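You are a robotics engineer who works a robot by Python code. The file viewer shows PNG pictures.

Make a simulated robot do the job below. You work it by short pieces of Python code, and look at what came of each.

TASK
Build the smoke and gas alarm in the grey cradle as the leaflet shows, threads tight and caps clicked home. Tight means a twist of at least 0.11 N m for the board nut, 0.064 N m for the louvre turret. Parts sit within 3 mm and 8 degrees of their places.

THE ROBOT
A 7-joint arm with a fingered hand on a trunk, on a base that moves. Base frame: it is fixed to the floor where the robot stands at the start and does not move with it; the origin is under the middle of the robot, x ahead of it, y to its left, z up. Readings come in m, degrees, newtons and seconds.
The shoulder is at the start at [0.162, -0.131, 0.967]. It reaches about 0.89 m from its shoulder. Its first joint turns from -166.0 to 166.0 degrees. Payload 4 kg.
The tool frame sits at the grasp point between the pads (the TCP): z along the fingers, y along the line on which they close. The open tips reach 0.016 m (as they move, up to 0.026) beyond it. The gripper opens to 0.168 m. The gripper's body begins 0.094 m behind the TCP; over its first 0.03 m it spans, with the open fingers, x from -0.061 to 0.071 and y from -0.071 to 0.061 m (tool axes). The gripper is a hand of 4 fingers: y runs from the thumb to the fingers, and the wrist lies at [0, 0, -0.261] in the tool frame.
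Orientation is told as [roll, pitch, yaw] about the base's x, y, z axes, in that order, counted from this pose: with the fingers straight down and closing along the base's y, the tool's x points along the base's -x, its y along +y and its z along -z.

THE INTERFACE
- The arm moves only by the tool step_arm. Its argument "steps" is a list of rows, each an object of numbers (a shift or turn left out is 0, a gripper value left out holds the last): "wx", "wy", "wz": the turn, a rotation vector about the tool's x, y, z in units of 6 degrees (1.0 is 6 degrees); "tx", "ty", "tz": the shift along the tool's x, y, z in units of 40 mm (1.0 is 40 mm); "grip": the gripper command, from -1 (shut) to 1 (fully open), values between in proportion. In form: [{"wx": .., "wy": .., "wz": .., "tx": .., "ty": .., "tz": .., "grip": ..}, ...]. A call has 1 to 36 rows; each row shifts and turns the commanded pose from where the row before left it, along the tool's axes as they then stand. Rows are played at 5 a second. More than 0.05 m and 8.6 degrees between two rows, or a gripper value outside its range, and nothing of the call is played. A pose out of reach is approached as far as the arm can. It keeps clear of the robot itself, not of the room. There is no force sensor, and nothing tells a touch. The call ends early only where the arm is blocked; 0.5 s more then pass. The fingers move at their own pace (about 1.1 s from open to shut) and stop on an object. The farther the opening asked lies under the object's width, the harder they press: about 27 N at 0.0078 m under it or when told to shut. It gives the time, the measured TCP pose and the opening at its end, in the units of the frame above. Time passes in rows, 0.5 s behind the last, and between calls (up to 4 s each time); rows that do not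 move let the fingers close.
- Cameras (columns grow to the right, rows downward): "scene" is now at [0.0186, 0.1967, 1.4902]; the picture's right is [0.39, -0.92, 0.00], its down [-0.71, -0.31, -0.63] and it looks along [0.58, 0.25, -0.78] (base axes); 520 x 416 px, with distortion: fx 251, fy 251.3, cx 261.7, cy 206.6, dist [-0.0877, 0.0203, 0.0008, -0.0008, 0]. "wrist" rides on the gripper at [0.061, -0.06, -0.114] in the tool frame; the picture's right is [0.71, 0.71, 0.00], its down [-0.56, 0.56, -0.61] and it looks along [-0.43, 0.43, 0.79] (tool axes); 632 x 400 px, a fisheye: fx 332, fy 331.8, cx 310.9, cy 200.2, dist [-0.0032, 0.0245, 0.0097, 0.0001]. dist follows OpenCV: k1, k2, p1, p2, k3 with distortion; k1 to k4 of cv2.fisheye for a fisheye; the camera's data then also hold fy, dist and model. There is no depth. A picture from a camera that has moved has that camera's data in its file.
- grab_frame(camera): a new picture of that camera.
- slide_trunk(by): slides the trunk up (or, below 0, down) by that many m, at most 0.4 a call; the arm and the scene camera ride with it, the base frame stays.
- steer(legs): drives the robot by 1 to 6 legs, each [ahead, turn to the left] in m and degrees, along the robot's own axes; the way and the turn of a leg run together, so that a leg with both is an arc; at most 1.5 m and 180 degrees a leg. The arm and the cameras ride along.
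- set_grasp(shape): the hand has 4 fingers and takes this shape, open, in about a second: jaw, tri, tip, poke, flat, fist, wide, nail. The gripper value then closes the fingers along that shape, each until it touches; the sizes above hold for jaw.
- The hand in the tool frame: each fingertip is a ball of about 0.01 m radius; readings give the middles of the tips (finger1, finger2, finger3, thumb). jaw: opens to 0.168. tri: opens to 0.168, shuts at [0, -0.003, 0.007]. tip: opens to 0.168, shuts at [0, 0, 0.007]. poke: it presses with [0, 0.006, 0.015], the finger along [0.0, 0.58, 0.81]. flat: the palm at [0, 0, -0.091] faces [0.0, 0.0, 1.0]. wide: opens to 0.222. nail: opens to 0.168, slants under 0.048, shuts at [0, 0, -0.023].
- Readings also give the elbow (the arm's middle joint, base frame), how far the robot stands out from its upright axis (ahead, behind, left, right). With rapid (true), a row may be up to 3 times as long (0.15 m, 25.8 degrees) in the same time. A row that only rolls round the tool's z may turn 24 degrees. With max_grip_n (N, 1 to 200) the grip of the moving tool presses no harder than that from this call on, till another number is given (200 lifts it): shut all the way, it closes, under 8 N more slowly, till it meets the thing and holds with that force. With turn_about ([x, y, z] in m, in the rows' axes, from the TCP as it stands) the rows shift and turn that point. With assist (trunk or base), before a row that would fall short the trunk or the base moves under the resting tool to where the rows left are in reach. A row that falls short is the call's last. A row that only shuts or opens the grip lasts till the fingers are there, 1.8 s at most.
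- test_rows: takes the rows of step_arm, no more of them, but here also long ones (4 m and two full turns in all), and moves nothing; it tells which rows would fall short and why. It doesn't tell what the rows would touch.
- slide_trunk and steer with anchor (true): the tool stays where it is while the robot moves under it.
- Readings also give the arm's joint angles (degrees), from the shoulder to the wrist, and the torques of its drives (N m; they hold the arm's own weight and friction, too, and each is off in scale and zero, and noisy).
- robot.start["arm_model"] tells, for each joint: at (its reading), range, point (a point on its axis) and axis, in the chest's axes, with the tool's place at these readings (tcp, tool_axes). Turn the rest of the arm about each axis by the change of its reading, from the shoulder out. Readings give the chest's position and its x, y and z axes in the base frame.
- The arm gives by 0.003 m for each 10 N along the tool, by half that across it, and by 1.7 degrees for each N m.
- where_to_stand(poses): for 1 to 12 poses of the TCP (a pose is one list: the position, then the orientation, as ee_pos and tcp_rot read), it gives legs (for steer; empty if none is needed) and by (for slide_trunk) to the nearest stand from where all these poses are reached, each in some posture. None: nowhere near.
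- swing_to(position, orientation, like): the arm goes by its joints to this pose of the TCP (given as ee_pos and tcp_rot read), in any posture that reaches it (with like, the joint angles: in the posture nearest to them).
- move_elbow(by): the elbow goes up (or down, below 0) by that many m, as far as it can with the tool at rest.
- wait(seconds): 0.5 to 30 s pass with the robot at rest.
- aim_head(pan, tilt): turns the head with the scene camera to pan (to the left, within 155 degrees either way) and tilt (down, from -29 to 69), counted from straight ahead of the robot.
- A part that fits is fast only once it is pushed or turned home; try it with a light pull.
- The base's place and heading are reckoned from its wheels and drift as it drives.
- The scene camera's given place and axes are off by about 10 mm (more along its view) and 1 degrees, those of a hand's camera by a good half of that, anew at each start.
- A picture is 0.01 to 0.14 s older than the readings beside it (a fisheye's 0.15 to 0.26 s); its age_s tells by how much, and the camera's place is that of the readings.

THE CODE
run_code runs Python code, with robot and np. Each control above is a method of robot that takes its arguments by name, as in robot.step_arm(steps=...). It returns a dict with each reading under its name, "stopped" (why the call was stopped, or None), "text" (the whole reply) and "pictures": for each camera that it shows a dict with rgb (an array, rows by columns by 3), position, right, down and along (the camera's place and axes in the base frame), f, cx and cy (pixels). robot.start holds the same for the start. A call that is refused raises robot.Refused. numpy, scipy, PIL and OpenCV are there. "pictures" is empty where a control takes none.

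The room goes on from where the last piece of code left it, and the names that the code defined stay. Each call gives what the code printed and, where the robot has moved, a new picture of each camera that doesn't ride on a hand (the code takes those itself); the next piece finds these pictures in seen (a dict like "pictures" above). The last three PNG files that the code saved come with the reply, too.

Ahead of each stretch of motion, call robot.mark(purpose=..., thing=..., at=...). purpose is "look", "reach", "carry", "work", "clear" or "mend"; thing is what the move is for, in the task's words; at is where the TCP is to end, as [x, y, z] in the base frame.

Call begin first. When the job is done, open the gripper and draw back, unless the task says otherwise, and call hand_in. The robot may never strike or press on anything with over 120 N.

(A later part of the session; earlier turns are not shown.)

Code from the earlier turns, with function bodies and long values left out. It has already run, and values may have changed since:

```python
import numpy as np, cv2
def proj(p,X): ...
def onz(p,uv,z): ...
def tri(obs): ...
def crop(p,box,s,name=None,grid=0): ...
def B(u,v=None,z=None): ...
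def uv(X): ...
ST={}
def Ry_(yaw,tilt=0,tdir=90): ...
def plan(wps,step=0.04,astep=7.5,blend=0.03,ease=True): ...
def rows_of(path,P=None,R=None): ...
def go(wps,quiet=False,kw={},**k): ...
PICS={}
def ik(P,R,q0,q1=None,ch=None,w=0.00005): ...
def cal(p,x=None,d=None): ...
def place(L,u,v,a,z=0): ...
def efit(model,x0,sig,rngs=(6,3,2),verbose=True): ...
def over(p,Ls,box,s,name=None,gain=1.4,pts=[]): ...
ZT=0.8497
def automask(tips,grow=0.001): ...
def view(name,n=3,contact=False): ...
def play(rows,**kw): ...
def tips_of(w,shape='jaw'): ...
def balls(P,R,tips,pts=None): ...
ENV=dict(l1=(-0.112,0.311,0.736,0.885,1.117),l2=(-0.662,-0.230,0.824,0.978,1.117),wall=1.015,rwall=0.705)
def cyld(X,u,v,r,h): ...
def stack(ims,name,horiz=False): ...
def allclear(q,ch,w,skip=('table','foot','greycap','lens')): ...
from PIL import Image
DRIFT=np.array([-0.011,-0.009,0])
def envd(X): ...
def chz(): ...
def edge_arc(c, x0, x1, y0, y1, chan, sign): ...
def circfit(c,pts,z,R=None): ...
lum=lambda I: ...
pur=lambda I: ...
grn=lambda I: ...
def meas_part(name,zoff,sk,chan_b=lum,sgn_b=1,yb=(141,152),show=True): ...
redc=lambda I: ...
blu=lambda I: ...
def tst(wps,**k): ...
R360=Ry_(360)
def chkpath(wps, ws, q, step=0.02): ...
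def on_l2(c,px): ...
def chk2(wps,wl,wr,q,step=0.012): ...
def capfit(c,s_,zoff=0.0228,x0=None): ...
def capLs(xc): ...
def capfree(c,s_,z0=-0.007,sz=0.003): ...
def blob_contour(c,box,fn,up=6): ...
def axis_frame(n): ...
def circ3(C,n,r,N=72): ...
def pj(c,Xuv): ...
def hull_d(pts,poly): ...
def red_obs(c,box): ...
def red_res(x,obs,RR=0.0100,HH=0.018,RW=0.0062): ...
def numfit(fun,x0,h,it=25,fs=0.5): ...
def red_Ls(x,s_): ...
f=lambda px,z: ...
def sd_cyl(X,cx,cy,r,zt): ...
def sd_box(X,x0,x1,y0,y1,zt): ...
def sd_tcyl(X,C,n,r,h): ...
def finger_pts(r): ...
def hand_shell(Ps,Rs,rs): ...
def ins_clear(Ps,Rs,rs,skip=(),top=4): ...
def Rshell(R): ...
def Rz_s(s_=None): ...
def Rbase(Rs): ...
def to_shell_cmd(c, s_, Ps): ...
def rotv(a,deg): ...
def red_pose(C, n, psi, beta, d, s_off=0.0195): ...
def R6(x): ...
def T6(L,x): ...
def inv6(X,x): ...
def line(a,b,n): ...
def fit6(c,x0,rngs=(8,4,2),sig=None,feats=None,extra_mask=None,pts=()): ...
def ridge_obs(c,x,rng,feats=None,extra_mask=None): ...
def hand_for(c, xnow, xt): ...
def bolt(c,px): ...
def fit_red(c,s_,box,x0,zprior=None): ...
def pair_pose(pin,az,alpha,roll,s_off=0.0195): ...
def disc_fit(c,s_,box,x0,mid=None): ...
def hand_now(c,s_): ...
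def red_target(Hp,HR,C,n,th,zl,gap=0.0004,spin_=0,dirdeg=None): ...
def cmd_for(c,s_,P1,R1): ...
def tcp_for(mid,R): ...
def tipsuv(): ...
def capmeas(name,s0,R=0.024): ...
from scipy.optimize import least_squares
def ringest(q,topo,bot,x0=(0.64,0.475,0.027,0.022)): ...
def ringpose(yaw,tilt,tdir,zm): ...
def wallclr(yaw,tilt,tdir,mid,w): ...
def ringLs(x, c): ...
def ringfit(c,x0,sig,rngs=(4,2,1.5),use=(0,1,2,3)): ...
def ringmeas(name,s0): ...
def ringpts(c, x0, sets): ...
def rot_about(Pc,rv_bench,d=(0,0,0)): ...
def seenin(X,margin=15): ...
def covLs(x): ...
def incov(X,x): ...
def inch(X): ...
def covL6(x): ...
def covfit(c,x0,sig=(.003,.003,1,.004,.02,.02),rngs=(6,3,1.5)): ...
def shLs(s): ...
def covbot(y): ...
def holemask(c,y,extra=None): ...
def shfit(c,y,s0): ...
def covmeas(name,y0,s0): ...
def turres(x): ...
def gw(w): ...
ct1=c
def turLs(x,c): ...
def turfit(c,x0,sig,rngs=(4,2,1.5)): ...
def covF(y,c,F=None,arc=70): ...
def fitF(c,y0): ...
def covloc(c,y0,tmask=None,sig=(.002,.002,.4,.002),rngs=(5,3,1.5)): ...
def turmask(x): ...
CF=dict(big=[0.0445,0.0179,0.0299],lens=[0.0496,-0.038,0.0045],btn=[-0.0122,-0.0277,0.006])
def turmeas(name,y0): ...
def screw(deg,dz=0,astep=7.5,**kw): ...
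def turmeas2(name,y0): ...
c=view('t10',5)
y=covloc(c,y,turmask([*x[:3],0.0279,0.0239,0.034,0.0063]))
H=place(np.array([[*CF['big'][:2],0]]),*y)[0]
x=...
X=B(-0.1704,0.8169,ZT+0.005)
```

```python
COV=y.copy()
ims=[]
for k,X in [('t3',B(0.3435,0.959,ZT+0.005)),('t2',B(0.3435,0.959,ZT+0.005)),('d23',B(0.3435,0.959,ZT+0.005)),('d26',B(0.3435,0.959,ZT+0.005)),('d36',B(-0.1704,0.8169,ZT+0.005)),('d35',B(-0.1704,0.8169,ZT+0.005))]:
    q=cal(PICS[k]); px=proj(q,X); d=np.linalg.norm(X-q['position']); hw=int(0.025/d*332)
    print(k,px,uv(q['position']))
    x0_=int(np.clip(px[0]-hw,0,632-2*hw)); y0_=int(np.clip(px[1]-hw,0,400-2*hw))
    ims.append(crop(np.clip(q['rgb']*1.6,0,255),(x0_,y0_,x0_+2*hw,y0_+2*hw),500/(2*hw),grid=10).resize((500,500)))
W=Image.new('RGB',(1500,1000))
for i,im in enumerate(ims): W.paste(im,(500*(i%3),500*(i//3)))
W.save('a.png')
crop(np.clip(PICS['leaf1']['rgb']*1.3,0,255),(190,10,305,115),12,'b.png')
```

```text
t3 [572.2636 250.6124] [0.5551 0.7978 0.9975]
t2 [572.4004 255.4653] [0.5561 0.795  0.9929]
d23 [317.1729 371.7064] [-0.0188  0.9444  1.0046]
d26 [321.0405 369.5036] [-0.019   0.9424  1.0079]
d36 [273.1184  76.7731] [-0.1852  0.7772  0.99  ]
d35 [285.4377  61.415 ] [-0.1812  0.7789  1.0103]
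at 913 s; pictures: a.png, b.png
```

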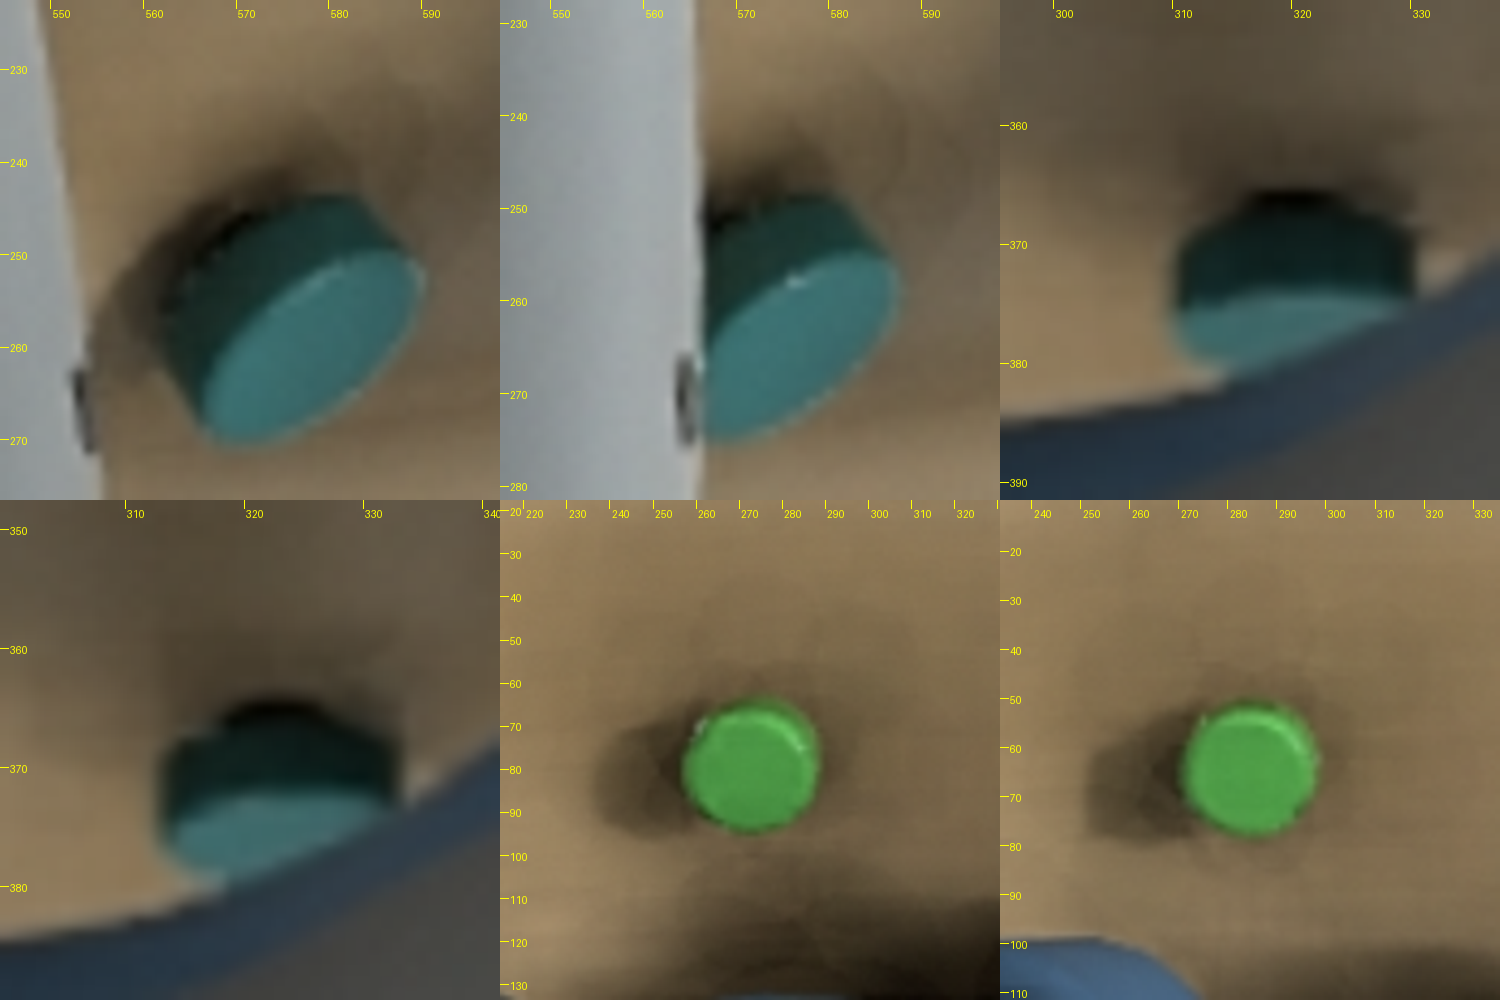

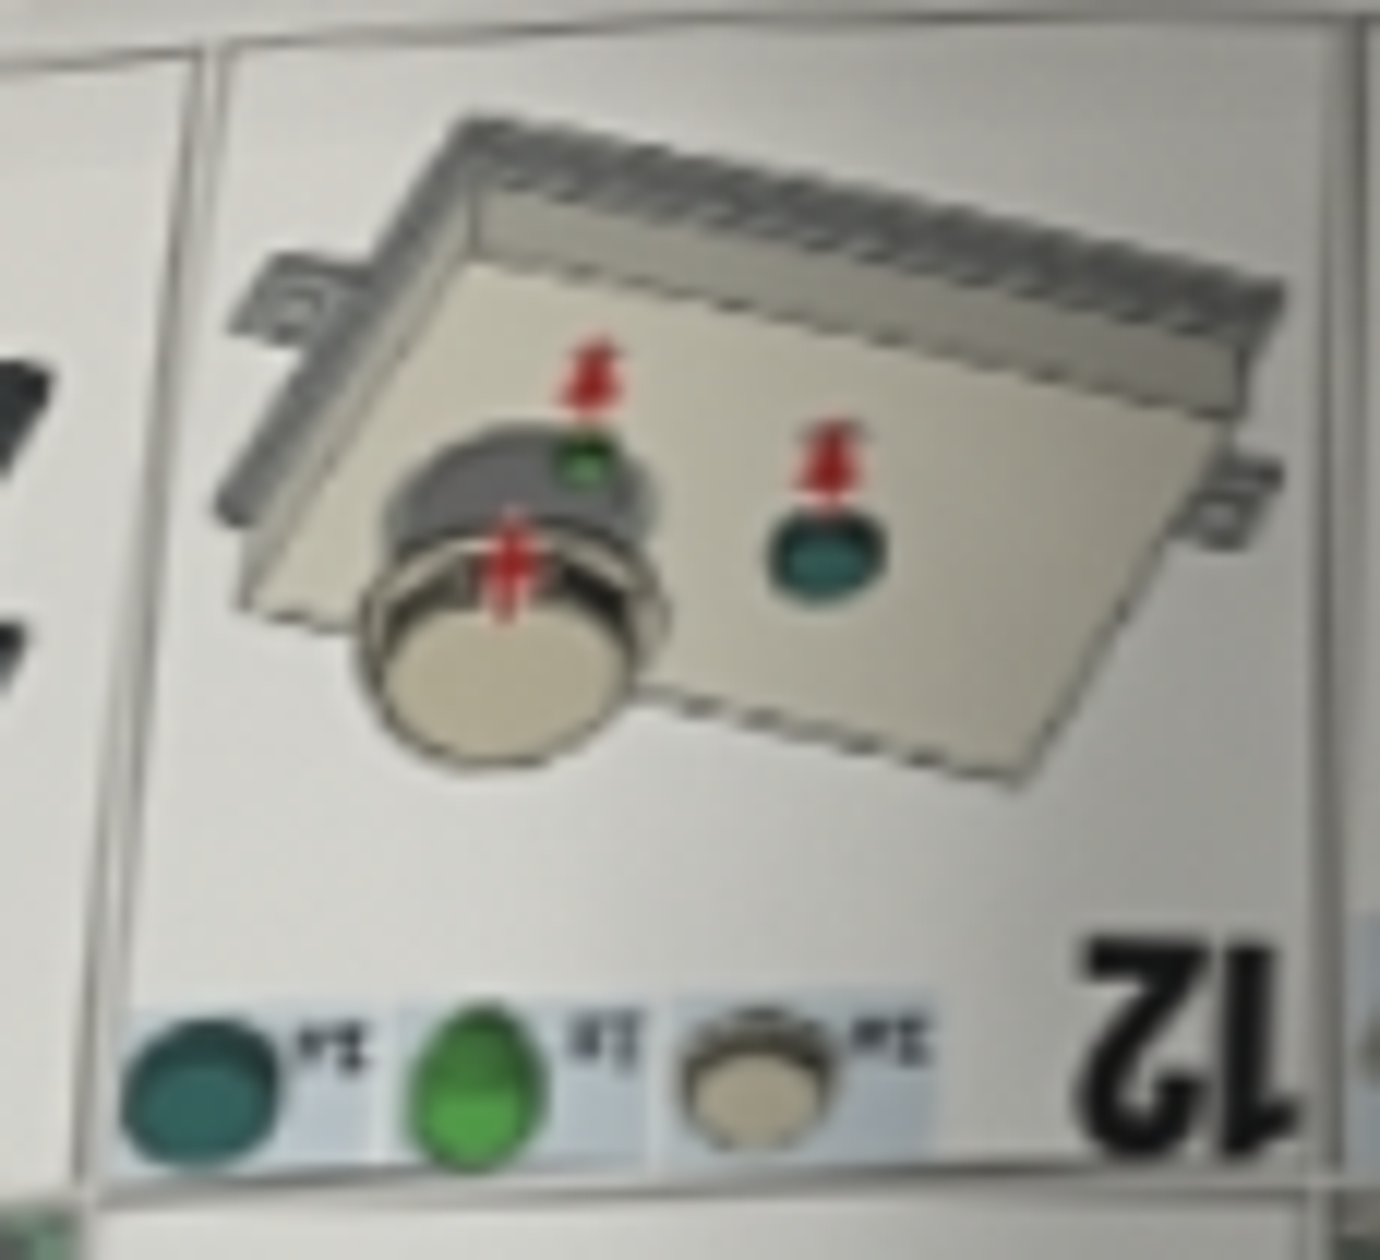

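```python
X,e=tri([(cal(PICS['t3']),(578.3,260)),(cal(PICS['t2']),(575.5,265)),(cal(PICS['d23']),(320.3,377.6)),(cal(PICS['d26']),(323,375.8))]); print(uv(X),uv(X)[2]-ZT,e)
q=cal(PICS['t3']); h=uv(X)[2]
A=uv(onz(q,np.array([(567.5,268.5),(589,251.5),(574.5,253.5),(582,266)]),h)); print(np.linalg.norm(A[0]-A[1]),np.linalg.norm(A[2]-A[3]))
print('wall', uv(onz(ct1,np.array([(220,267.5),(330,268),(450,263),(600,248)]),ZT)))
print('L1 foot corner',uv(onz(ct1,np.array([(603.5,176),(631,178),(631,113)]),ZT)))
print(ENV,DRIFT)
import types
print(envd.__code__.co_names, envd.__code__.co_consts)
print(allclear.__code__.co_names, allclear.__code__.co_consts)
```

```text
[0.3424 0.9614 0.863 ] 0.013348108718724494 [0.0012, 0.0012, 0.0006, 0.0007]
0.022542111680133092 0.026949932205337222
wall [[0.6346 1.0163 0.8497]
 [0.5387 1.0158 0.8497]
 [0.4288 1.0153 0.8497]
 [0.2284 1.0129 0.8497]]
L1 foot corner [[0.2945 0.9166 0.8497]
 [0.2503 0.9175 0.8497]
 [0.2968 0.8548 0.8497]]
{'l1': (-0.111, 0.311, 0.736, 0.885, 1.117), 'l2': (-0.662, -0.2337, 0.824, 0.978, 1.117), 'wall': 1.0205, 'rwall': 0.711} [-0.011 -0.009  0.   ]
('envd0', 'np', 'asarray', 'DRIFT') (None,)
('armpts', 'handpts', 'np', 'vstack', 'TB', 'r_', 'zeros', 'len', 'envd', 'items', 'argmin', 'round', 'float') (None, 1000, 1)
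at 913 s; pictures: none, as the robot has not moved
```

```python
BT=np.array([0.3424,0.9614,ZT+0.0133])
q=np.array(ST['r']['joint angles'])
for tilt in (8,10,12):
    Rb=Ry_(360,tilt,90); Pg=B(BT+[0,0,0.0035])-Rb@np.array([0,0,0.007])
    qq=ik(Pg,Rb,np.array([50,45,50,65,0,60,-80.])); qq=qq[0] if isinstance(qq,tuple) else qq
    print(tilt,np.round(qq),allclear(qq,None,0.036))
Rb=Ry_(360,10,90)
Ph=B(BT+[0.002,-0.008,0.030])-Rb@np.array([0,0,0.007])
wps=[dict(P=ST['cP']+B(0,0,0.035),R=ST['cR'],g=ST['g'],step=0.02),dict(P=B(0.43,0.63,0.99),R=Ry_(265),g=gw(0.05),astep=8.2),dict(P=B(0.44,0.80,0.99),R=R360,g=gw(0.036),astep=8.2),dict(P=B(0.40,0.925,0.96),R=Rb,g=gw(0.036)),dict(P=Ph,R=Rb,g=gw(0.036),step=0.025)]
tst(wps)
chkpath(wps,[0.08,0.05,0.036,0.036,0.036],q,step=0.03)
```

```text
8 [ 18.  39.  39.  92.  -7.  43. -80.] {'l1': (14.9, 'J5'), 'l2': (467.3, 'fore'), 'wall': (0.2, 'fing'), 'rwall': (300.3, 'fing'), 'rib': (53.9, 'fore')}
10 [ 18.  41.  38.  94.  -9.  41. -80.] {'l1': (10.5, 'J5'), 'l2': (470.2, 'fore'), 'wall': (2.2, 'fing'), 'rwall': (300.3, 'fing'), 'rib': (58.0, 'fore')}
12 [ 18.  42.  37.  96. -10.  38. -80.] {'l1': (12.3, 'J5'), 'l2': (473.1, 'fore'), 'wall': (4.2, 'fing'), 'rwall': (300.3, 'fing'), 'rib': (63.7, 'fore')}
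[0.36  0.54  0.965] 0.074 [ 23  94  -2 129   0  53  28] (178.0, 'fing') (530.8, 'fore') 359.4 207.9
[0.377 0.563 0.971] 0.068 [ 23  90   1 125   0  55  14] (171.9, 'cam') (534.9, 'fore') 346.3 206.9
[0.395 0.585 0.977] 0.062 [ 23  85   3 120   0  56  -1] (159.5, 'fing') (539.8, 'fore') 342.8 202.6
[0.412 0.608 0.984] 0.056 [ 24  80   6 116   0  58 -17] (147.1, 'fing') (545.3, 'fore') 327.4 207.8
[0.43 0.63 0.99] 0.05 [ 25  75   8 111   0  60 -32] (141.7, 'fing') (551.4, 'fore') 317.5 203.6
[0.432 0.658 0.99 ] 0.048 [ 25  71  10 109   0  61 -44] (125.4, 'fing') (547.9, 'fore') 285.6 188.0
[0.433 0.687 0.99 ] 0.045 [ 25  67  12 107   0  61 -55] (113.5, 'fing') (545.0, 'fore') 250.3 177.4
[0.435 0.715 0.99 ] 0.043 [ 25  62  14 104   0  62 -67] (104.9, 'fing') (542.5, 'fore') 219.4 171.2
[0.437 0.743 0.99 ] 0.041 [ 25  58  16 101   0  63 -78] (99.7, 'fing') (540.3, 'fore') 193.3 169.5
[0.438 0.772 0.99 ] 0.038 [ 26  53  19  98   0  64 -90] (94.0, 'fing') (538.4, 'fore') 171.9 172.2
[0.44 0.8  0.99] 0.036 [  28   48   21   94    0   65 -103] (83.1, 'fing') (536.6, 'fore') 154.2 167.7
[0.432 0.825 0.984] 0.036 [ 26  47  23  93  -4  63 -98] (80.0, 'fing') (531.5, 'fore') 130.7 160.0
[0.424 0.85  0.978] 0.036 [ 26  47  24  92  -7  61 -93] (67.5, 'fing') (526.2, 'fore') 107.3 152.4
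[0.416 0.875 0.972] 0.036 [ 25  46  26  91  -9  59 -89] (59.0, 'fing') (520.8, 'fore') 84.0 143.7
[0.408 0.9   0.966] 0.036 [ 24  45  28  90 -11  57 -86] (57.7, 'fing') (515.0, 'fore') 60.7 135.7
[0.4   0.925 0.96 ] 0.036 [ 23  43  30  88 -13  55 -83] (57.3, 'palm') (509.1, 'fore') 37.4 128.0
[0.381 0.934 0.94 ] 0.036 [ 21  43  31  91 -12  51 -82] (48.8, 'palm') (496.7, 'fore') 28.3 109.8
[0.363 0.943 0.92 ] 0.036 [ 19  43  32  93 -10  48 -81] (31.4, 'j7') (484.8, 'fore') 19.3 91.3
[0.344 0.952 0.9  ] 0.036 [ 17  43  34  94  -9  44 -80] (16.8, 'j7') (473.0, 'fore') 10.2 70.8
at 913 s; pictures: scene
```

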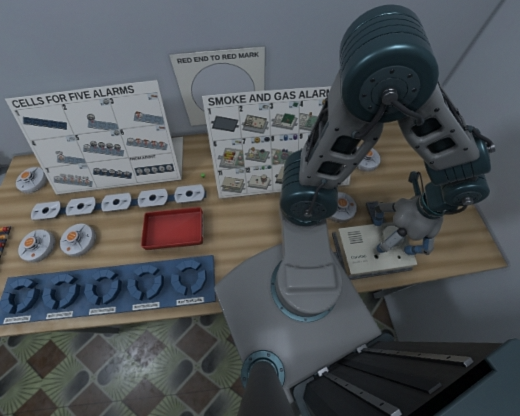

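```python
Rb=Ry_(360,10,99)
Ph=B(BT+[0.003,-0.007,0.028])-Rb@np.array([0,0,0.007])
wps=[dict(P=ST['cP']+B(0,0,0.032),R=ST['cR'],g=ST['g'],step=0.02),dict(P=B(0.43,0.63,0.985),R=Ry_(265),g=gw(0.05),astep=8.2),dict(P=B(0.435,0.81,0.98),R=R360,g=gw(0.036),astep=8.2),dict(P=B(0.395,0.925,0.95),R=Rb,g=gw(0.036),step=0.035),dict(P=Ph,R=Rb,g=gw(0.036),step=0.02)]
tst(wps)
robot.mark(purpose='reach',thing='teal button',at=[float(v) for v in Ph])
go(wps,kw=dict(settle=2))
print(allclear(np.array(ST['r']['joint angles']),None,0.036))
c=view('b1',5); print(np.round(c['tips']*1000,1).tolist())
crop(np.clip(c['rgb']*1.6,0,255),(0,0,632,400),2.4,'a.png',grid=20)
```

```text
t 920.5 uvz [0.3476 0.954  0.897 ] rot [8.2, -6.1, -0.4] w 0.0361 wide stop None
  q [17.3, 44.0, 35.6, 92.1, -11.6, 45.4, -79.6] tq [0.43, -0.08, -16.3, -5.07, -0.31, -0.15, -0.01] chestz 1.1068 base [0.0956 0.3656] 62.7
  err uvz mm [ 2.   0.8 -0.9] deg [ 0.23 -0.12  0.02]
{'l1': (25.0, 'j7'), 'l2': (477.3, 'fore'), 'wall': (8.5, 'fing'), 'rwall': (291.3, 'J6'), 'rib': (75.9, 'fore')}
[[26.8, -0.1, 5.7], [-0.4, 26.9, 8.0], [-26.9, 0.4, 7.2], [-0.4, -27.5, 7.6]]
at 921 s; pictures: scene, a.png
```

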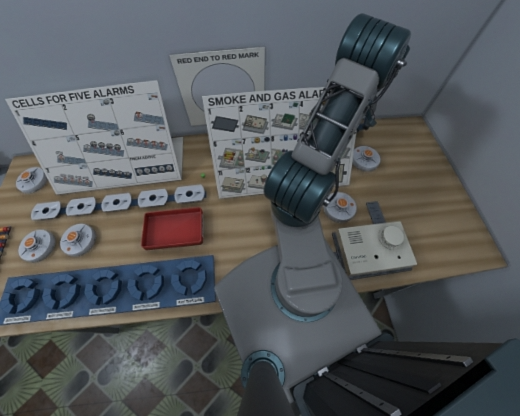

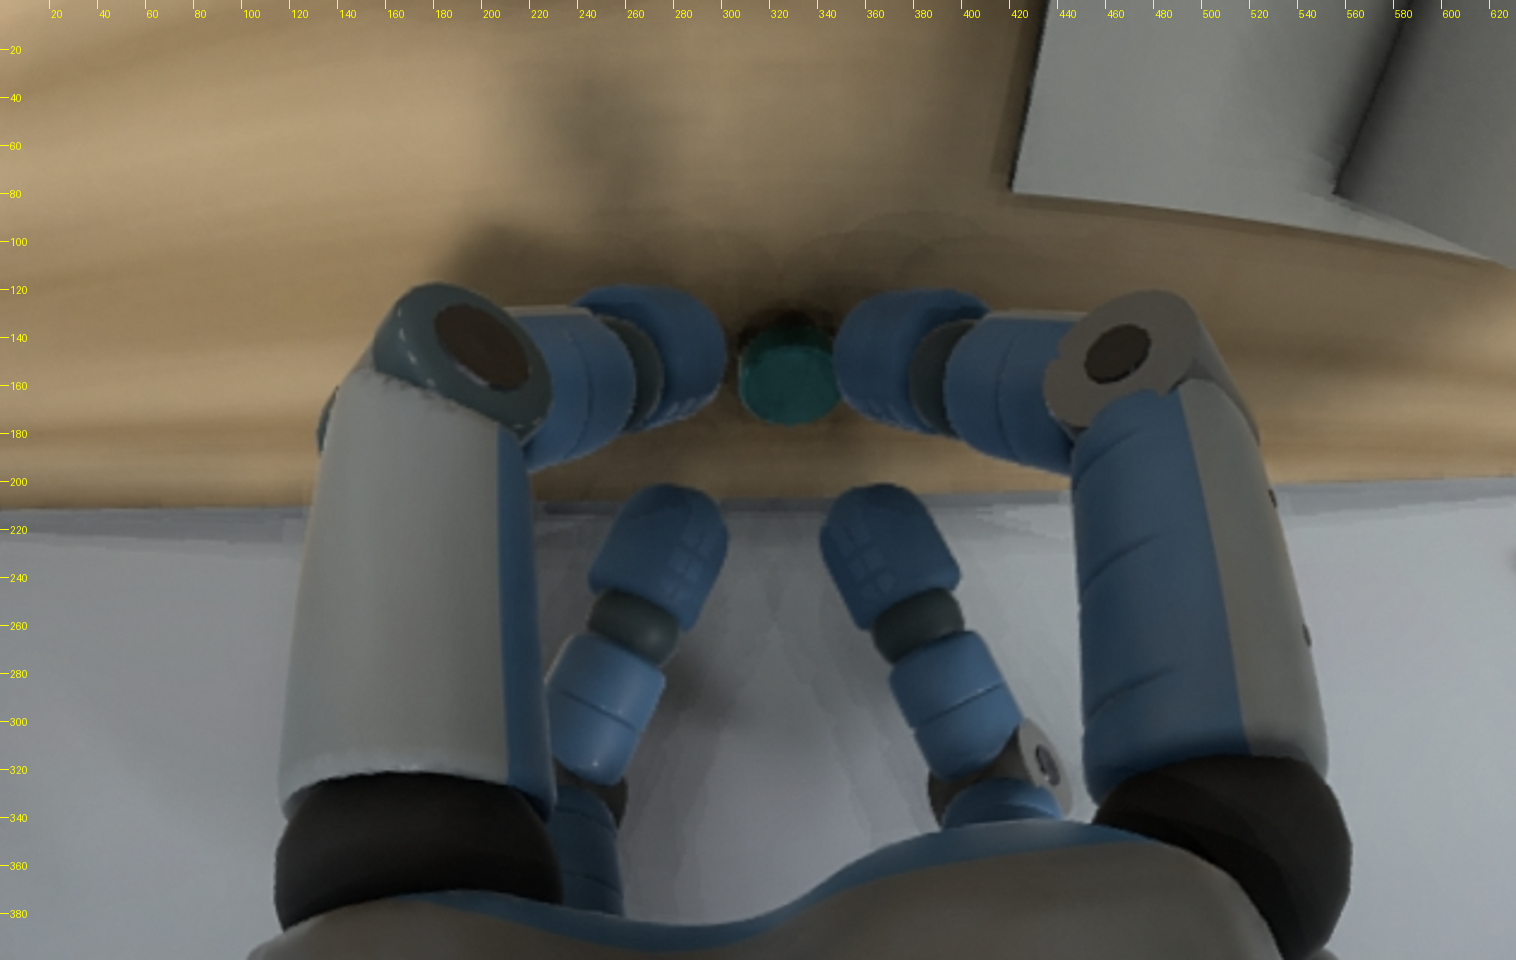

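```python
cb1=c
def pegLs(x,c):
    u,v,zt,R,hh,tu,tv=x   # top centre, radius, head height, tilt
    ax=np.array([tu,tv,1.]);ax/=np.linalg.norm(ax);e1=np.cross([0,1,0],ax);e1/=np.linalg.norm(e1);e2=np.cross(ax,e1)
    cp=uv(c['position']);a0=np.degrees(np.arctan2(cp[1]-v,cp[0]-u))
    def C(r,dz,a1,a2,n):
        a=np.radians(np.linspace(a0+a1,a0+a2,n));return np.array([u,v,zt])+dz*ax+r*(np.cos(a)[:,None]*e1+np.sin(a)[:,None]*e2)
    return [C(R,0,85,275,30),C(R,-hh,-75,75,20),C(R,0,-60,60,16)]
def pegfit(c,x0,sig,rngs=(4,2,1.5),use=(0,1),wts=(-1,0.7,0.3)):
    return efit(lambda x:[(c,L,dict(wts=wts)) for i,L in enumerate(pegLs(x,c)) if i in use],x0,sig,rngs)
p0=uv(onz(c,(329.3,159),ZT+0.0133)); print(p0)
q=dict(c); q['mask']=automask(c['tips'],-0.002)
x=pegfit(q,[*p0,0.0113,0.008,0,0],[.002,.002,0,.001,.003,0,0])
stack([over(c,pegLs(x,c),(290,120,370,190),10,None,gain=3),crop(np.clip(c['rgb']*3.5,0,255),(290,120,370,190),10)],'a.png',horiz=True)
print(uv(onz(c,np.array([(20,211.5),(260,208.5),(330,206.5),(400,204),(600,199)]),ZT)))
```

```text
[0.3431 0.9603 0.863 ]
fit [0.3427 0.9614 0.863  0.0118 0.008  0.     0.    ] n 23 med 0.16 inl 1.0
[[0.607  1.0147 0.8497]
 [0.3867 1.0149 0.8497]
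 [0.3392 1.0142 0.8497]
 [0.2902 1.0133 0.8497]
 [0.0851 1.0137 0.8497]]
at 921 s; pictures: a.png
```

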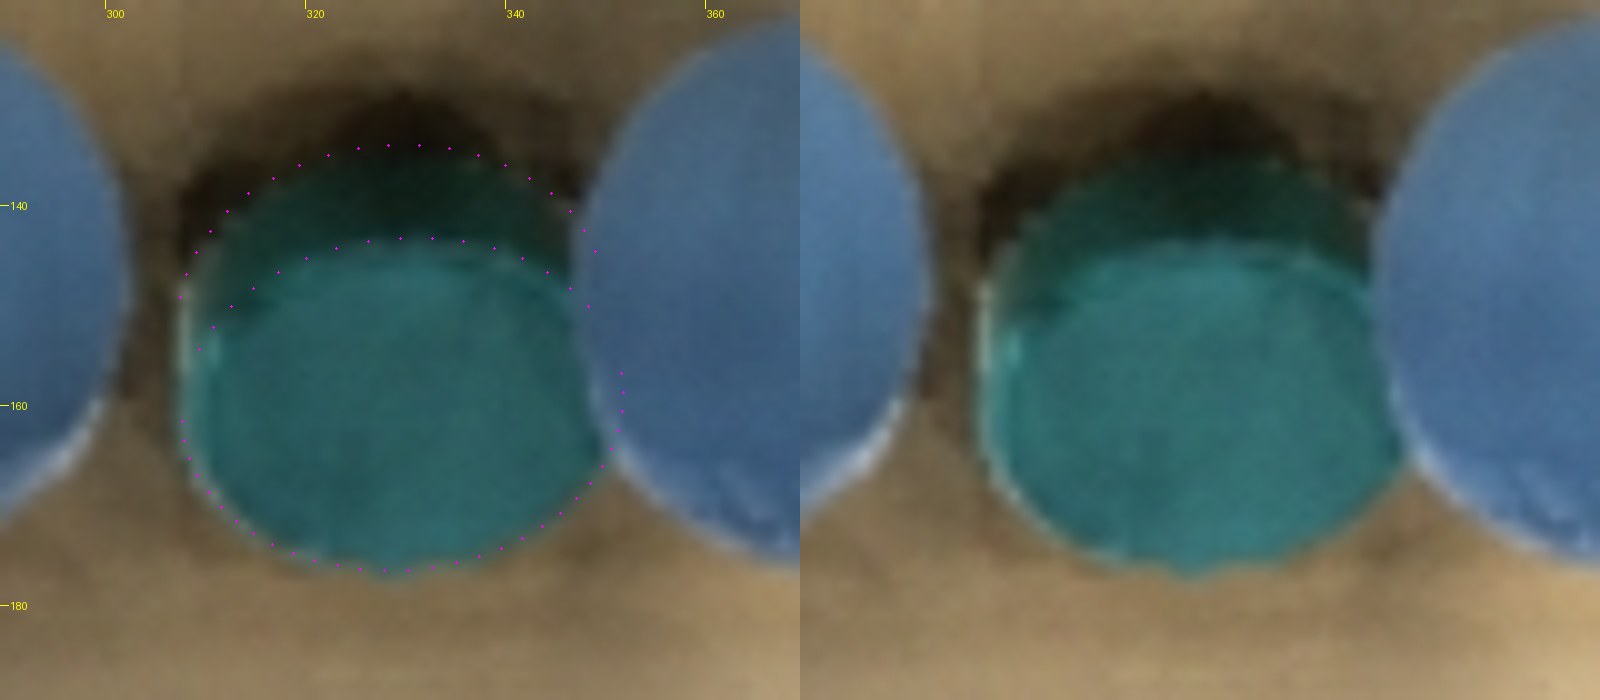

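```python
xb=x.copy()
Rg=Ry_(360,8.5,90)
e=c['tP']-ST['cP']
P=B(xb[0],xb[1]-0.0005,xb[2]+0.0042)-Rg@np.array([0,0,0.007])-e
robot.mark(purpose='reach',thing='teal button',at=[float(v) for v in P])
go([dict(P=P+[0,0,0.012],R=Rg,g=gw(0.033),step=0.01),dict(P=P,R=Rg,g=gw(0.033),step=0.008)],kw=dict(settle=2),quiet=True)
c=view('b2',5); T=uv(c['tP']+c['tips']@c['tR'].T);print(T.mean(0),T[:,2]-ZT,np.round(c['tips']*1000,1).tolist(),ST['r']['joint torques'])
q=dict(c); q['mask']=automask(c['tips'],-0.002)
x=pegfit(q,xb,[.002,.002,0.001,.0005,0.0005,0,0],rngs=(7,3,1.5))
stack([over(c,pegLs(x,c),(280,135,370,225),9,None,gain=3),crop(np.clip(c['rgb']*3.5,0,255),(280,135,370,225),9)],'a.png',horiz=True)
```

```text
err uvz mm [ 0.7  0.9 -1.5] deg [ 0.26 -0.03 -0.07]
[0.3407 0.9611 0.8677] [0.0165 0.02   0.0208 0.0149] [[26.8, -0.1, 5.7], [-0.4, 26.9, 8.0], [-26.9, 0.4, 7.2], [-1.0, -26.8, 7.5]] [-0.03, 0.03, -16.44, -4.83, -0.05, -0.14, -0.01]
fit [0.3411 0.962  0.8631 0.0116 0.0081 0.     0.    ] n 31 med 0.11 inl 1.0
at 922 s; pictures: scene, a.png
```

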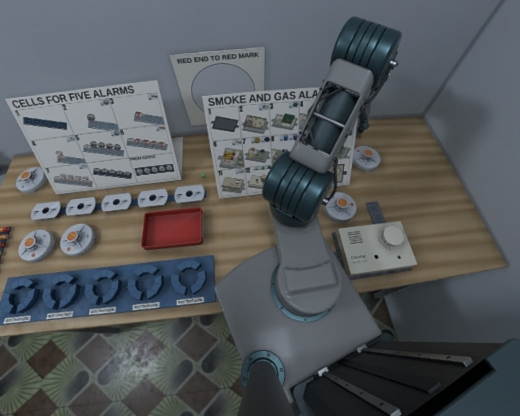

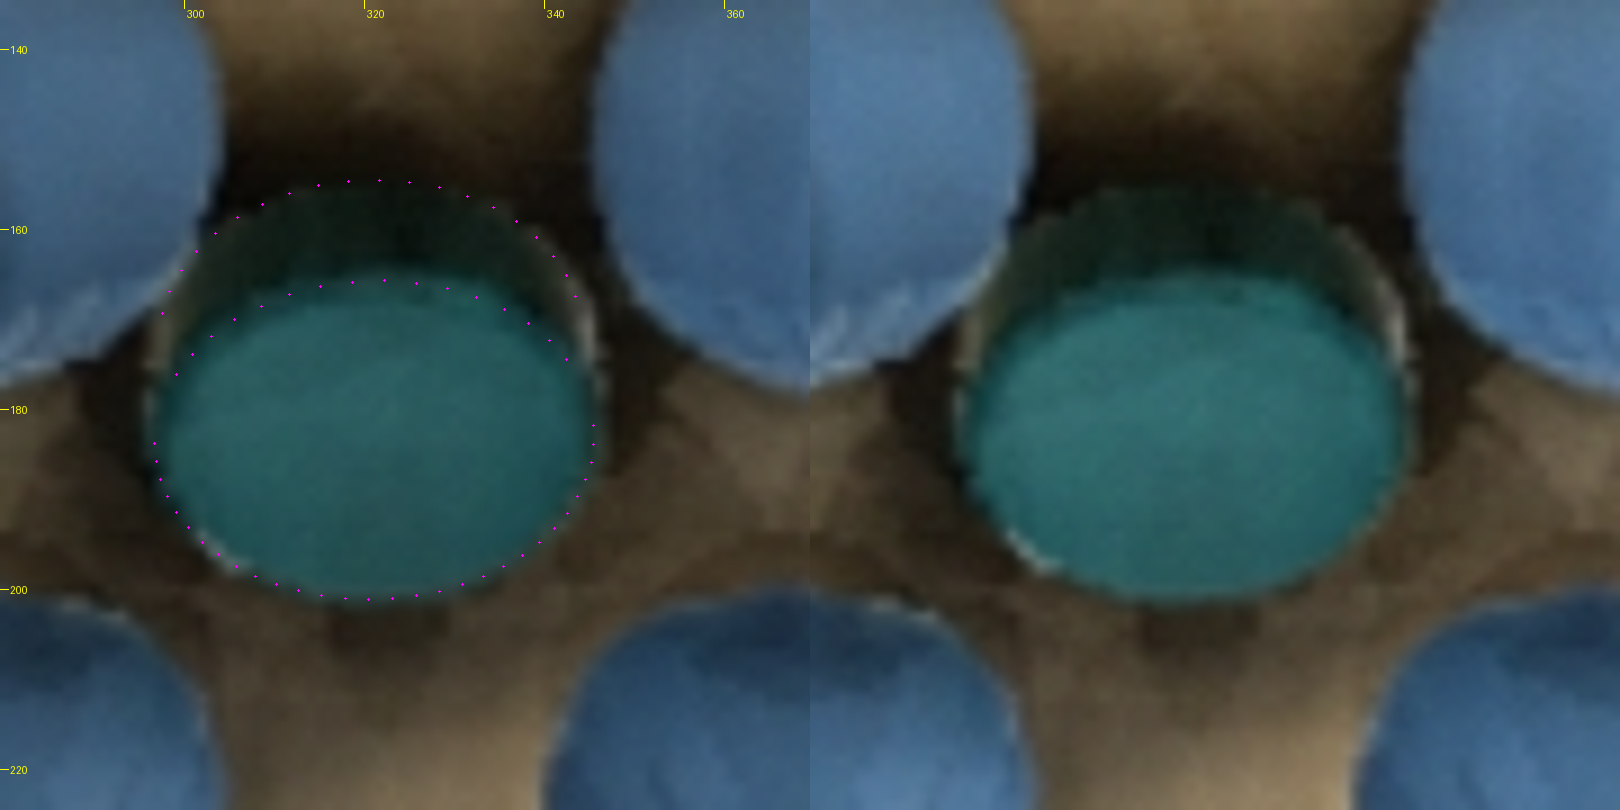

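```python
xb=x.copy()
go([dict(P=ST['cP']+B(0.0003,0.0002,-0.002),R=ST['cR'],g=gw(0.028),step=0.002)],quiet=True,kw=dict(max_grip_n=4))
r=play([dict(grip=-1)]*5,max_grip_n=4); ST['g']=-1
c=view('b3',5); T=uv(c['tP']+c['tips']@c['tR'].T);print(T.mean(0),T[:,2]-ZT,np.round(c['tips']*1000,1).tolist())
stack([over(c,pegLs(xb,c),(280,135,370,225),9,None,gain=3),crop(np.clip(c['rgb']*3.5,0,255),(280,135,370,225),9)],'a.png',horiz=True)
```

```text
err uvz mm [ 2.4  0.9 -0.9] deg [ 0.26 -0.03 -0.07]
t 925.1 q7 -80.0 P [0.3426 0.9603 0.8718] err [ 2.4  0.9 -1. ] tq [0.25, -0.12, -16.43, -4.87, -0.14, -0.16, 0.0] tips [[19, 0, 6], [0, 19, 7], [-20, -1, 7], [0, -19, 6]]
[0.3412 0.9612 0.8661] [0.0147 0.018  0.0181 0.0147] [[19.1, -0.2, 6.1], [-0.4, 19.4, 6.9], [-19.6, -0.6, 6.8], [-0.1, -18.7, 6.2]]
at 925 s; pictures: scene, a.png
```

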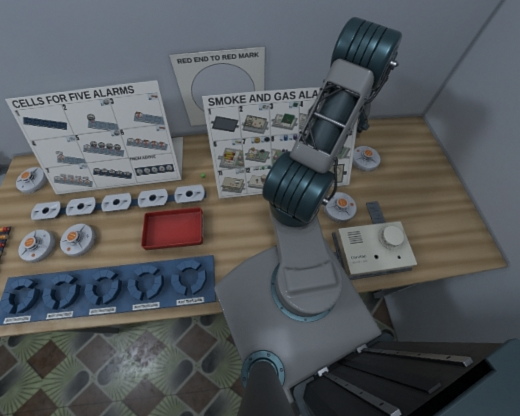

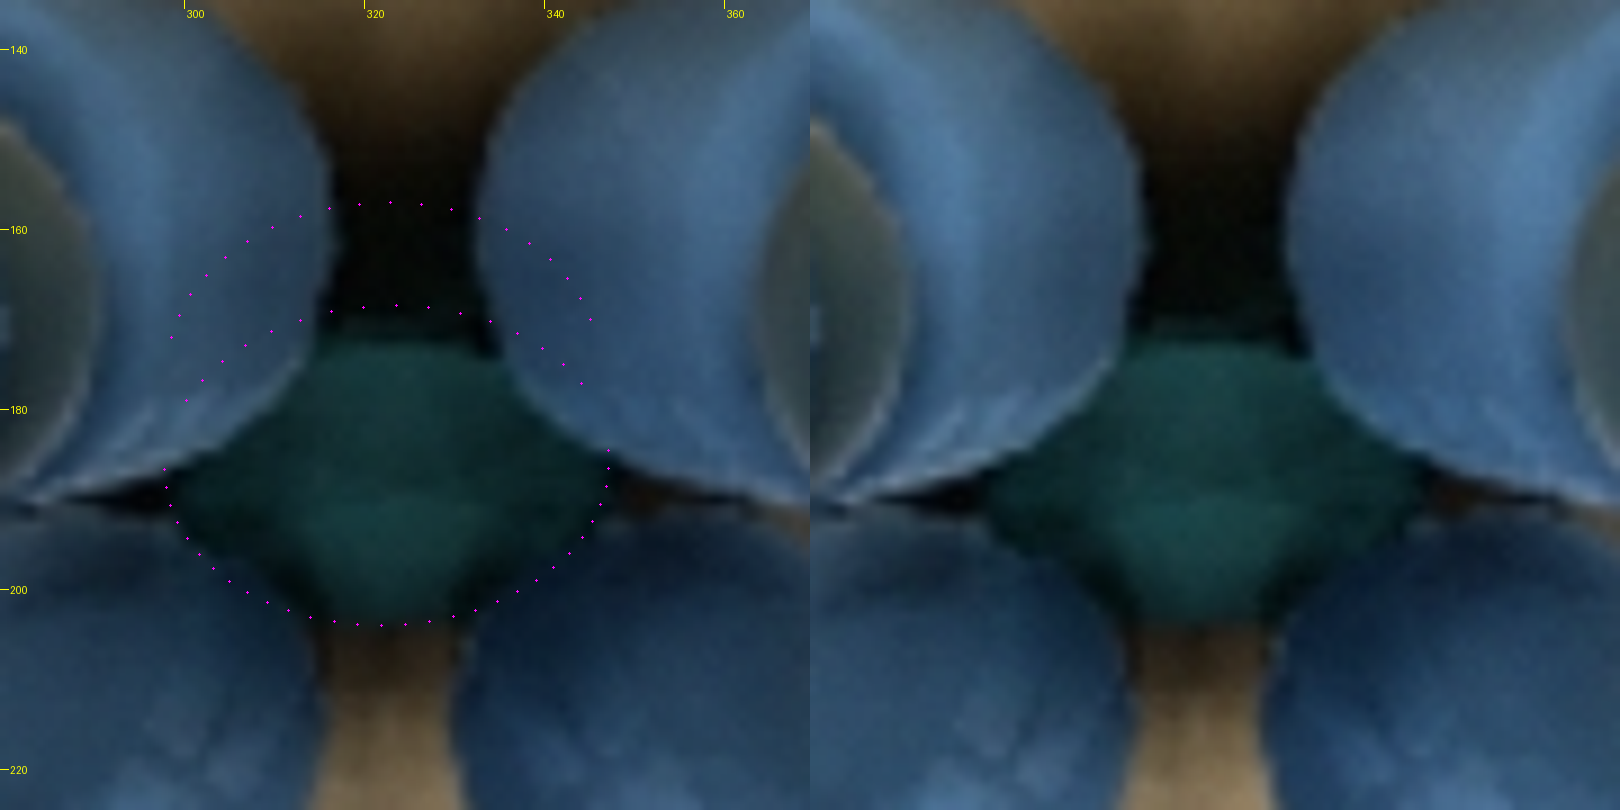

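```python
cb3=c
pb=c['tR'].T@(B(xb[0],xb[1]+0.0002,xb[2])-c['tP']); pa=c['tR'].T@np.array([0,0,1.]); print(pb,pa)
BH=place(np.array([[*CF['btn'][:2],0]]),*COV)[0]; print(BH)
robot.mark(purpose='carry',thing='teal button',at=[float(v) for v in B(BH+[0,0,0.03])])
go([dict(P=ST['cP']+B(0.003,-0.004,0.022),R=ST['cR'],g=-1,step=0.01)],quiet=True,kw=dict(settle=1))
c=view('b4',5); print(np.round(c['tips']*1000,1).tolist())
Xp=uv(c['tP']+c['tR']@pb); ax=uv(c['tR']@pa)
xx=[*Xp,0.0117,0.008,ax[0],ax[1]]
stack([over(c,pegLs(xx,c),(280,135,370,225),9,None,gain=3),crop(np.clip(c['rgb']*3.5,0,255),(280,135,370,225),9)],'a.png',horiz=True)
```

```text
[-0.0006  0.0004  0.0096] [-0.1058  0.1054 -0.9888]
[0.2866 0.4745 0.8973]
  err uvz mm [1.4 0.9 0.5] deg [ 0.26 -0.03 -0.07]
[[19.1, -0.2, 6.1], [-0.4, 19.4, 6.9], [-19.6, -0.6, 6.8], [-0.1, -18.7, 6.2]]
at 926 s; pictures: scene, a.png
```

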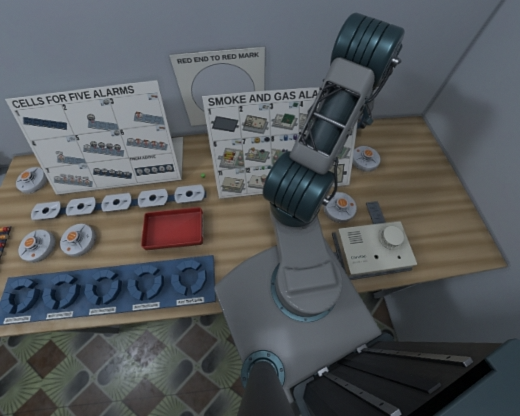

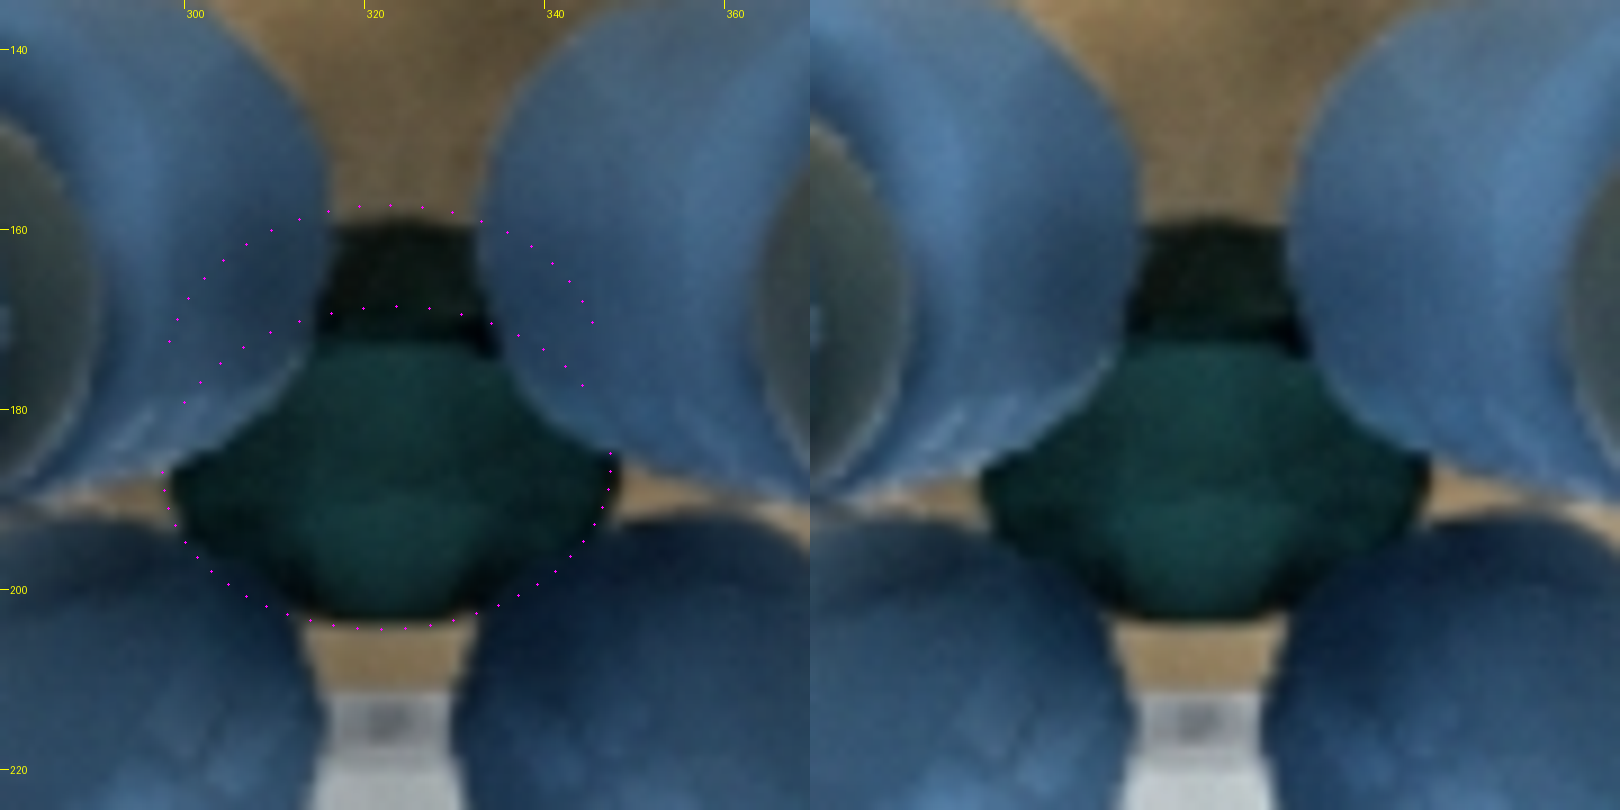

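```python
cb4=c; cb2=cal(PICS['b2'])
def colprof(c,x0,y0,y1):
    im=c['rgb'].astype(float); return np.round(im[y0:y1,x0-2:x0+3].mean(1)).astype(int)
for cc,x0,y0,y1 in ((cb2,321,150,206),(cb4,323,153,209)):
    P_=colprof(cc,x0,y0,y1); print([(y0+i,int(p[1]),int(p[0])) for i,p in enumerate(P_)])
im=cb4['rgb'].astype(float); print([(x_,int(im[187:190,x_,0].mean())) for x_ in list(range(294,302))+list(range(344,353))])
im=cb2['rgb'].astype(float); print([(x_,int(im[181:184,x_,0].mean()),int(im[181:184,x_,1].mean())) for x_ in list(range(292,300))+list(range(342,351))])
```

```text
[(150, 7, 9), (151, 6, 8), (152, 6, 7), (153, 6, 7), (154, 5, 6), (155, 6, 5), (156, 8, 5), (157, 7, 5), (158, 8, 4), (159, 8, 4), (160, 8, 5), (161, 8, 5), (162, 9, 5), (163, 9, 4), (164, 12, 5), (165, 17, 8), (166, 22, 10), (167, 23, 10), (168, 24, 10), (169, 27, 12), (170, 27, 12), (171, 28, 12), (172, 28, 13), (173, 28, 13), (174, 29, 14), (175, 30, 14), (176, 31, 14), (177, 31, 15), (178, 31, 15), (179, 31, 15), (180, 31, 15), (181, 31, 15), (182, 31, 15), (183, 31, 14), (184, 30, 14), (185, 29, 13), (186, 29, 14), (187, 28, 13), (188, 28, 13), (189, 28, 13), (190, 27, 13), (191, 27, 13), (192, 27, 13), (193, 26, 12), (194, 27, 12), (195, 26, 12), (196, 26, 12), (197, 26, 12), (198, 26, 12), (199, 25, 12), (200, 26, 15), (201, 21, 14), (202, 15, 13), (203, 12, 12), (204, 11, 13), (205, 12, 14)]
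[(153, 28, 31), (154, 28, 31), (155, 28, 31), (156, 28, 31), (157, 29, 31), (158, 24, 26), (159, 16, 15), (160, 8, 7), (161, 6, 4), (162, 7, 4), (163, 7, 4), (164, 7, 4), (165, 7, 4), (166, 8, 4), (167, 7, 4), (168, 7, 3), (169, 7, 2), (170, 7, 2), (171, 8, 3), (172, 8, 2), (173, 14, 6), (174, 18, 8), (175, 18, 8), (176, 18, 7), (177, 18, 7), (178, 17, 7), (179, 18, 7), (180, 18, 7), (181, 18, 7), (182, 17, 7), (183, 17, 7), (184, 16, 6), (185, 15, 6), (186, 16, 6), (187, 16, 6), (188, 15, 6), (189, 16, 7), (190, 18, 8), (191, 19, 8), (192, 19, 8), (193, 19, 7), (194, 18, 7), (195, 18, 7), (196, 17, 7), (197, 17, 7), (198, 15, 6), (199, 15, 6), (200, 14, 6), (201, 13, 5), (202, 11, 4), (203, 10, 5), (204, 24, 24), (205, 36, 39), (206, 37, 42), (207, 37, 42), (208, 36, 42)]
[(294, 30), (295, 30), (296, 31), (297, 31), (298, 23), (299, 6), (300, 2), (301, 1), (344, 3), (345, 3), (346, 2), (347, 3), (348, 10), (349, 31), (350, 39), (351, 39), (352, 35)]
[(292, 7, 6), (293, 7, 6), (294, 6, 6), (295, 7, 9), (296, 12, 17), (297, 8, 17), (298, 7, 19), (299, 9, 23), (342, 11, 27), (343, 10, 25), (344, 9, 22), (345, 9, 18), (346, 12, 17), (347, 11, 13), (348, 8, 7), (349, 9, 8), (350, 10, 8)]
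at 926 s; pictures: none, as the robot has not moved
```

```python
def pegfeat(x,c):
    # image measures: near-bottom y, flat-top start y, far y, left x, right x
    u,v,zt,R,hh,tu,tv=x
    a=np.radians(np.arange(0,360,1.)); ax=np.array([tu,tv,1.]);ax/=np.linalg.norm(ax);e1=np.cross([0,1,0],ax);e1/=np.linalg.norm(e1);e2=np.cross(ax,e1)
    C=lambda r,dz: proj(c,B(np.array([u,v,zt])+dz*ax+r*(np.cos(a)[:,None]*e1+np.sin(a)[:,None]*e2)))
    T_,M,Bm=C(R-0.001,0),C(R,-0.001),C(R,-hh)
    return np.array([Bm[:,1].min(),T_[:,1].min(),max(T_[:,1].max(),M[:,1].max()),M[:,0].min(),M[:,0].max()])
o2=np.array([155,168.5,201.3,295.3,346.5]); o4=np.array([158.8,172.8,203.9,298.2,348.7])
r2=least_squares(lambda p: pegfeat([p[0],p[1],xb[2],p[2],p[3],0,0],cb2)-o2,[xb[0],xb[1],0.012,0.008],x_scale=0.001); print(r2.x,r2.fun)
off=r2.fun.copy()
Xp=uv(cb4['tP']+cb4['tR']@pb)
r4=least_squares(lambda p: np.r_[pegfeat([p[0],p[1],p[2],r2.x[2],r2.x[3],0,p[3]],cb4)-off-o4,(p[2]-Xp[2])/0.0005*0.3],[*Xp,0.03],x_scale=[.001,.001,.001,.03]); print(r4.x,r4.fun,np.degrees(r4.x[3]),(r4.x[:3]-Xp)*1000)
axw=np.array([0,r4.x[3],1]);axw/=np.linalg.norm(axw)
pb=cb4['tR'].T@(B(r4.x[:3])-cb4['tP']); pa=cb4['tR'].T@B(axw); ps=pb-0.0133*pa; print(pb,pa,ps)
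BTR,BTH=r2.x[2:]
def turclr(P,R,w):
    X,r,nm=balls(P,R,tips_of(w)); d=np.minimum(cyld(X,0.3437,0.5195,0.028,0.9167-ZT),cyld(X,0.3437,0.5195,0.034,0.901-ZT))-r; return round(d.min()*1000,1)
for yaw in (300,315,330,345,360,375):
    R=Ry_(yaw,11,yaw-270); P=B(BH-[0,0,0.003])-R@ps
    print(yaw,np.round(np.degrees(uv(R@pa)[:2]),1),turclr(P,R,0.020),turclr(P,R,0.036),np.round(uv(P+R@np.array([0.067,-0.067,-0.125])),3),inch(uv(P+R@np.array([0.067,-0.067,-0.125]))[None]))
```

```text
[0.3412 0.9629 0.0121 0.0083] [ 0.     -0.409   0.4464  0.3094 -0.311 ]
[0.343  0.9602 0.8855 0.0443] [-0.1569  0.1299  0.1052 -0.4332  0.4377 -0.3871] 2.5389155057660657 [-0.5543  1.8677 -0.6452]
[-0.0014  0.0021  0.0105] [-0.1372  0.1363 -0.9811] [0.0004 0.0003 0.0236]
300 [0.2 0. ] 18.5 14.5 [0.182 0.413 1.022] [[0.021 0.102 1.022]]
315 [0.1 0.1] 18.9 15.2 [0.201 0.388 1.022] [[-0.009  0.113  1.022]]
330 [0.1 0.1] 15.1 10.6 [0.226 0.369 1.022] [[-0.035  0.131  1.022]]
345 [0.1 0.1] 11.4 6.2 [0.256 0.357 1.022] [[-0.055  0.155  1.022]]
360 [0.  0.2] 9.8 4.6 [0.287 0.353 1.022] [[-0.068  0.184  1.022]]
375 [-0.   0.2] 10.4 5.8 [0.318 0.357 1.022] [[-0.074  0.215  1.022]]
at 926 s; pictures: none, as the robot has not moved
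```

```python
Rp=Ry_(350,11,80)
Ph=B(BH+[0,0,0.011])-Rp@ps
wps=[dict(P=B(0.395,0.925,0.95),R=ST['cR'],g=-1,step=0.03),dict(P=B(0.42,0.80,0.975),R=ST['cR'],g=-1),dict(P=B(0.385,0.62,0.975),R=Rp,g=-1),dict(P=B(0.297,0.485,0.963),R=Rp,g=-1),dict(P=Ph,R=Rp,g=-1,step=0.016)]
tst(wps)
print(robot.test_rows(steps=rows_of(plan(wps))[:36])['text'][:300])
chkpath(wps,[0.02]*5,np.array(ST['r']['joint angles']),step=0.06)
```

```text
every row is in reach
fingertips at the last pose, as now bent (base frame): [[0.518, 0.134, 0.921], [0.54, 0.149, 0.925], [0.555, 0.127, 0.925], [0.533, 0.112, 0.921]]
[0.403 0.883 0.958] 0.02 [ 22  49  26  94 -12  54 -88] (54.2, 'fing') (514.4, 'fore') 81.2 134.8
[0.412 0.842 0.967] 0.02 [ 23  53  21 100 -12  54 -93] (58.8, 'fing') (525.8, 'fore') 122.8 143.7
[0.42  0.8   0.975] 0.02 [ 25  58  17 104 -13  55 -98] (66.6, 'fing') (536.6, 'fore') 164.5 151.4
[0.411 0.755 0.975] 0.02 [  25   64   11  112  -14   53 -102] (63.9, 'fing') (537.9, 'fore') 208.4 147.1
[0.403 0.71  0.975] 0.02 [  25   71    5  119  -15   51 -106] (78.8, 'fing') (538.5, 'fore') 252.3 151.9
[0.394 0.665 0.975] 0.02 [  27   78    1  125  -16   51 -112] (105.3, 'fing') (538.6, 'fore') 296.2 165.3
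[0.385 0.62  0.975] 0.02 [  30   85   -3  130  -18   52 -118] (137.5, 'fing') (539.5, 'fore') 340.3 185.7
[0.356 0.575 0.971] 0.02 [  31   95   -9  136  -18   53 -129] (166.0, 'fing') (529.7, 'fore') 382.3 198.1
[0.326 0.53  0.967] 0.02 [  33  107  -12  140  -18   54 -143] (198.2, 'fing') (526.8, 'fore') 376.1 219.5
[0.297 0.485 0.963] 0.02 [  34  119  -12  142  -16   56 -158] (235.4, 'fing') (536.2, 'fore') 376.1 247.5
[0.292 0.478 0.947] 0.02 [  34  121  -10  143  -14   53 -161] (235.9, 'fing') (544.3, 'fore') 382.1 244.9
[0.286 0.47  0.931] 0.02 [  35  123   -7  144  -13   49 -165] (236.6, 'fing') (553.5, 'fore') 389.9 242.4
at 926 s; pictures: scene
```

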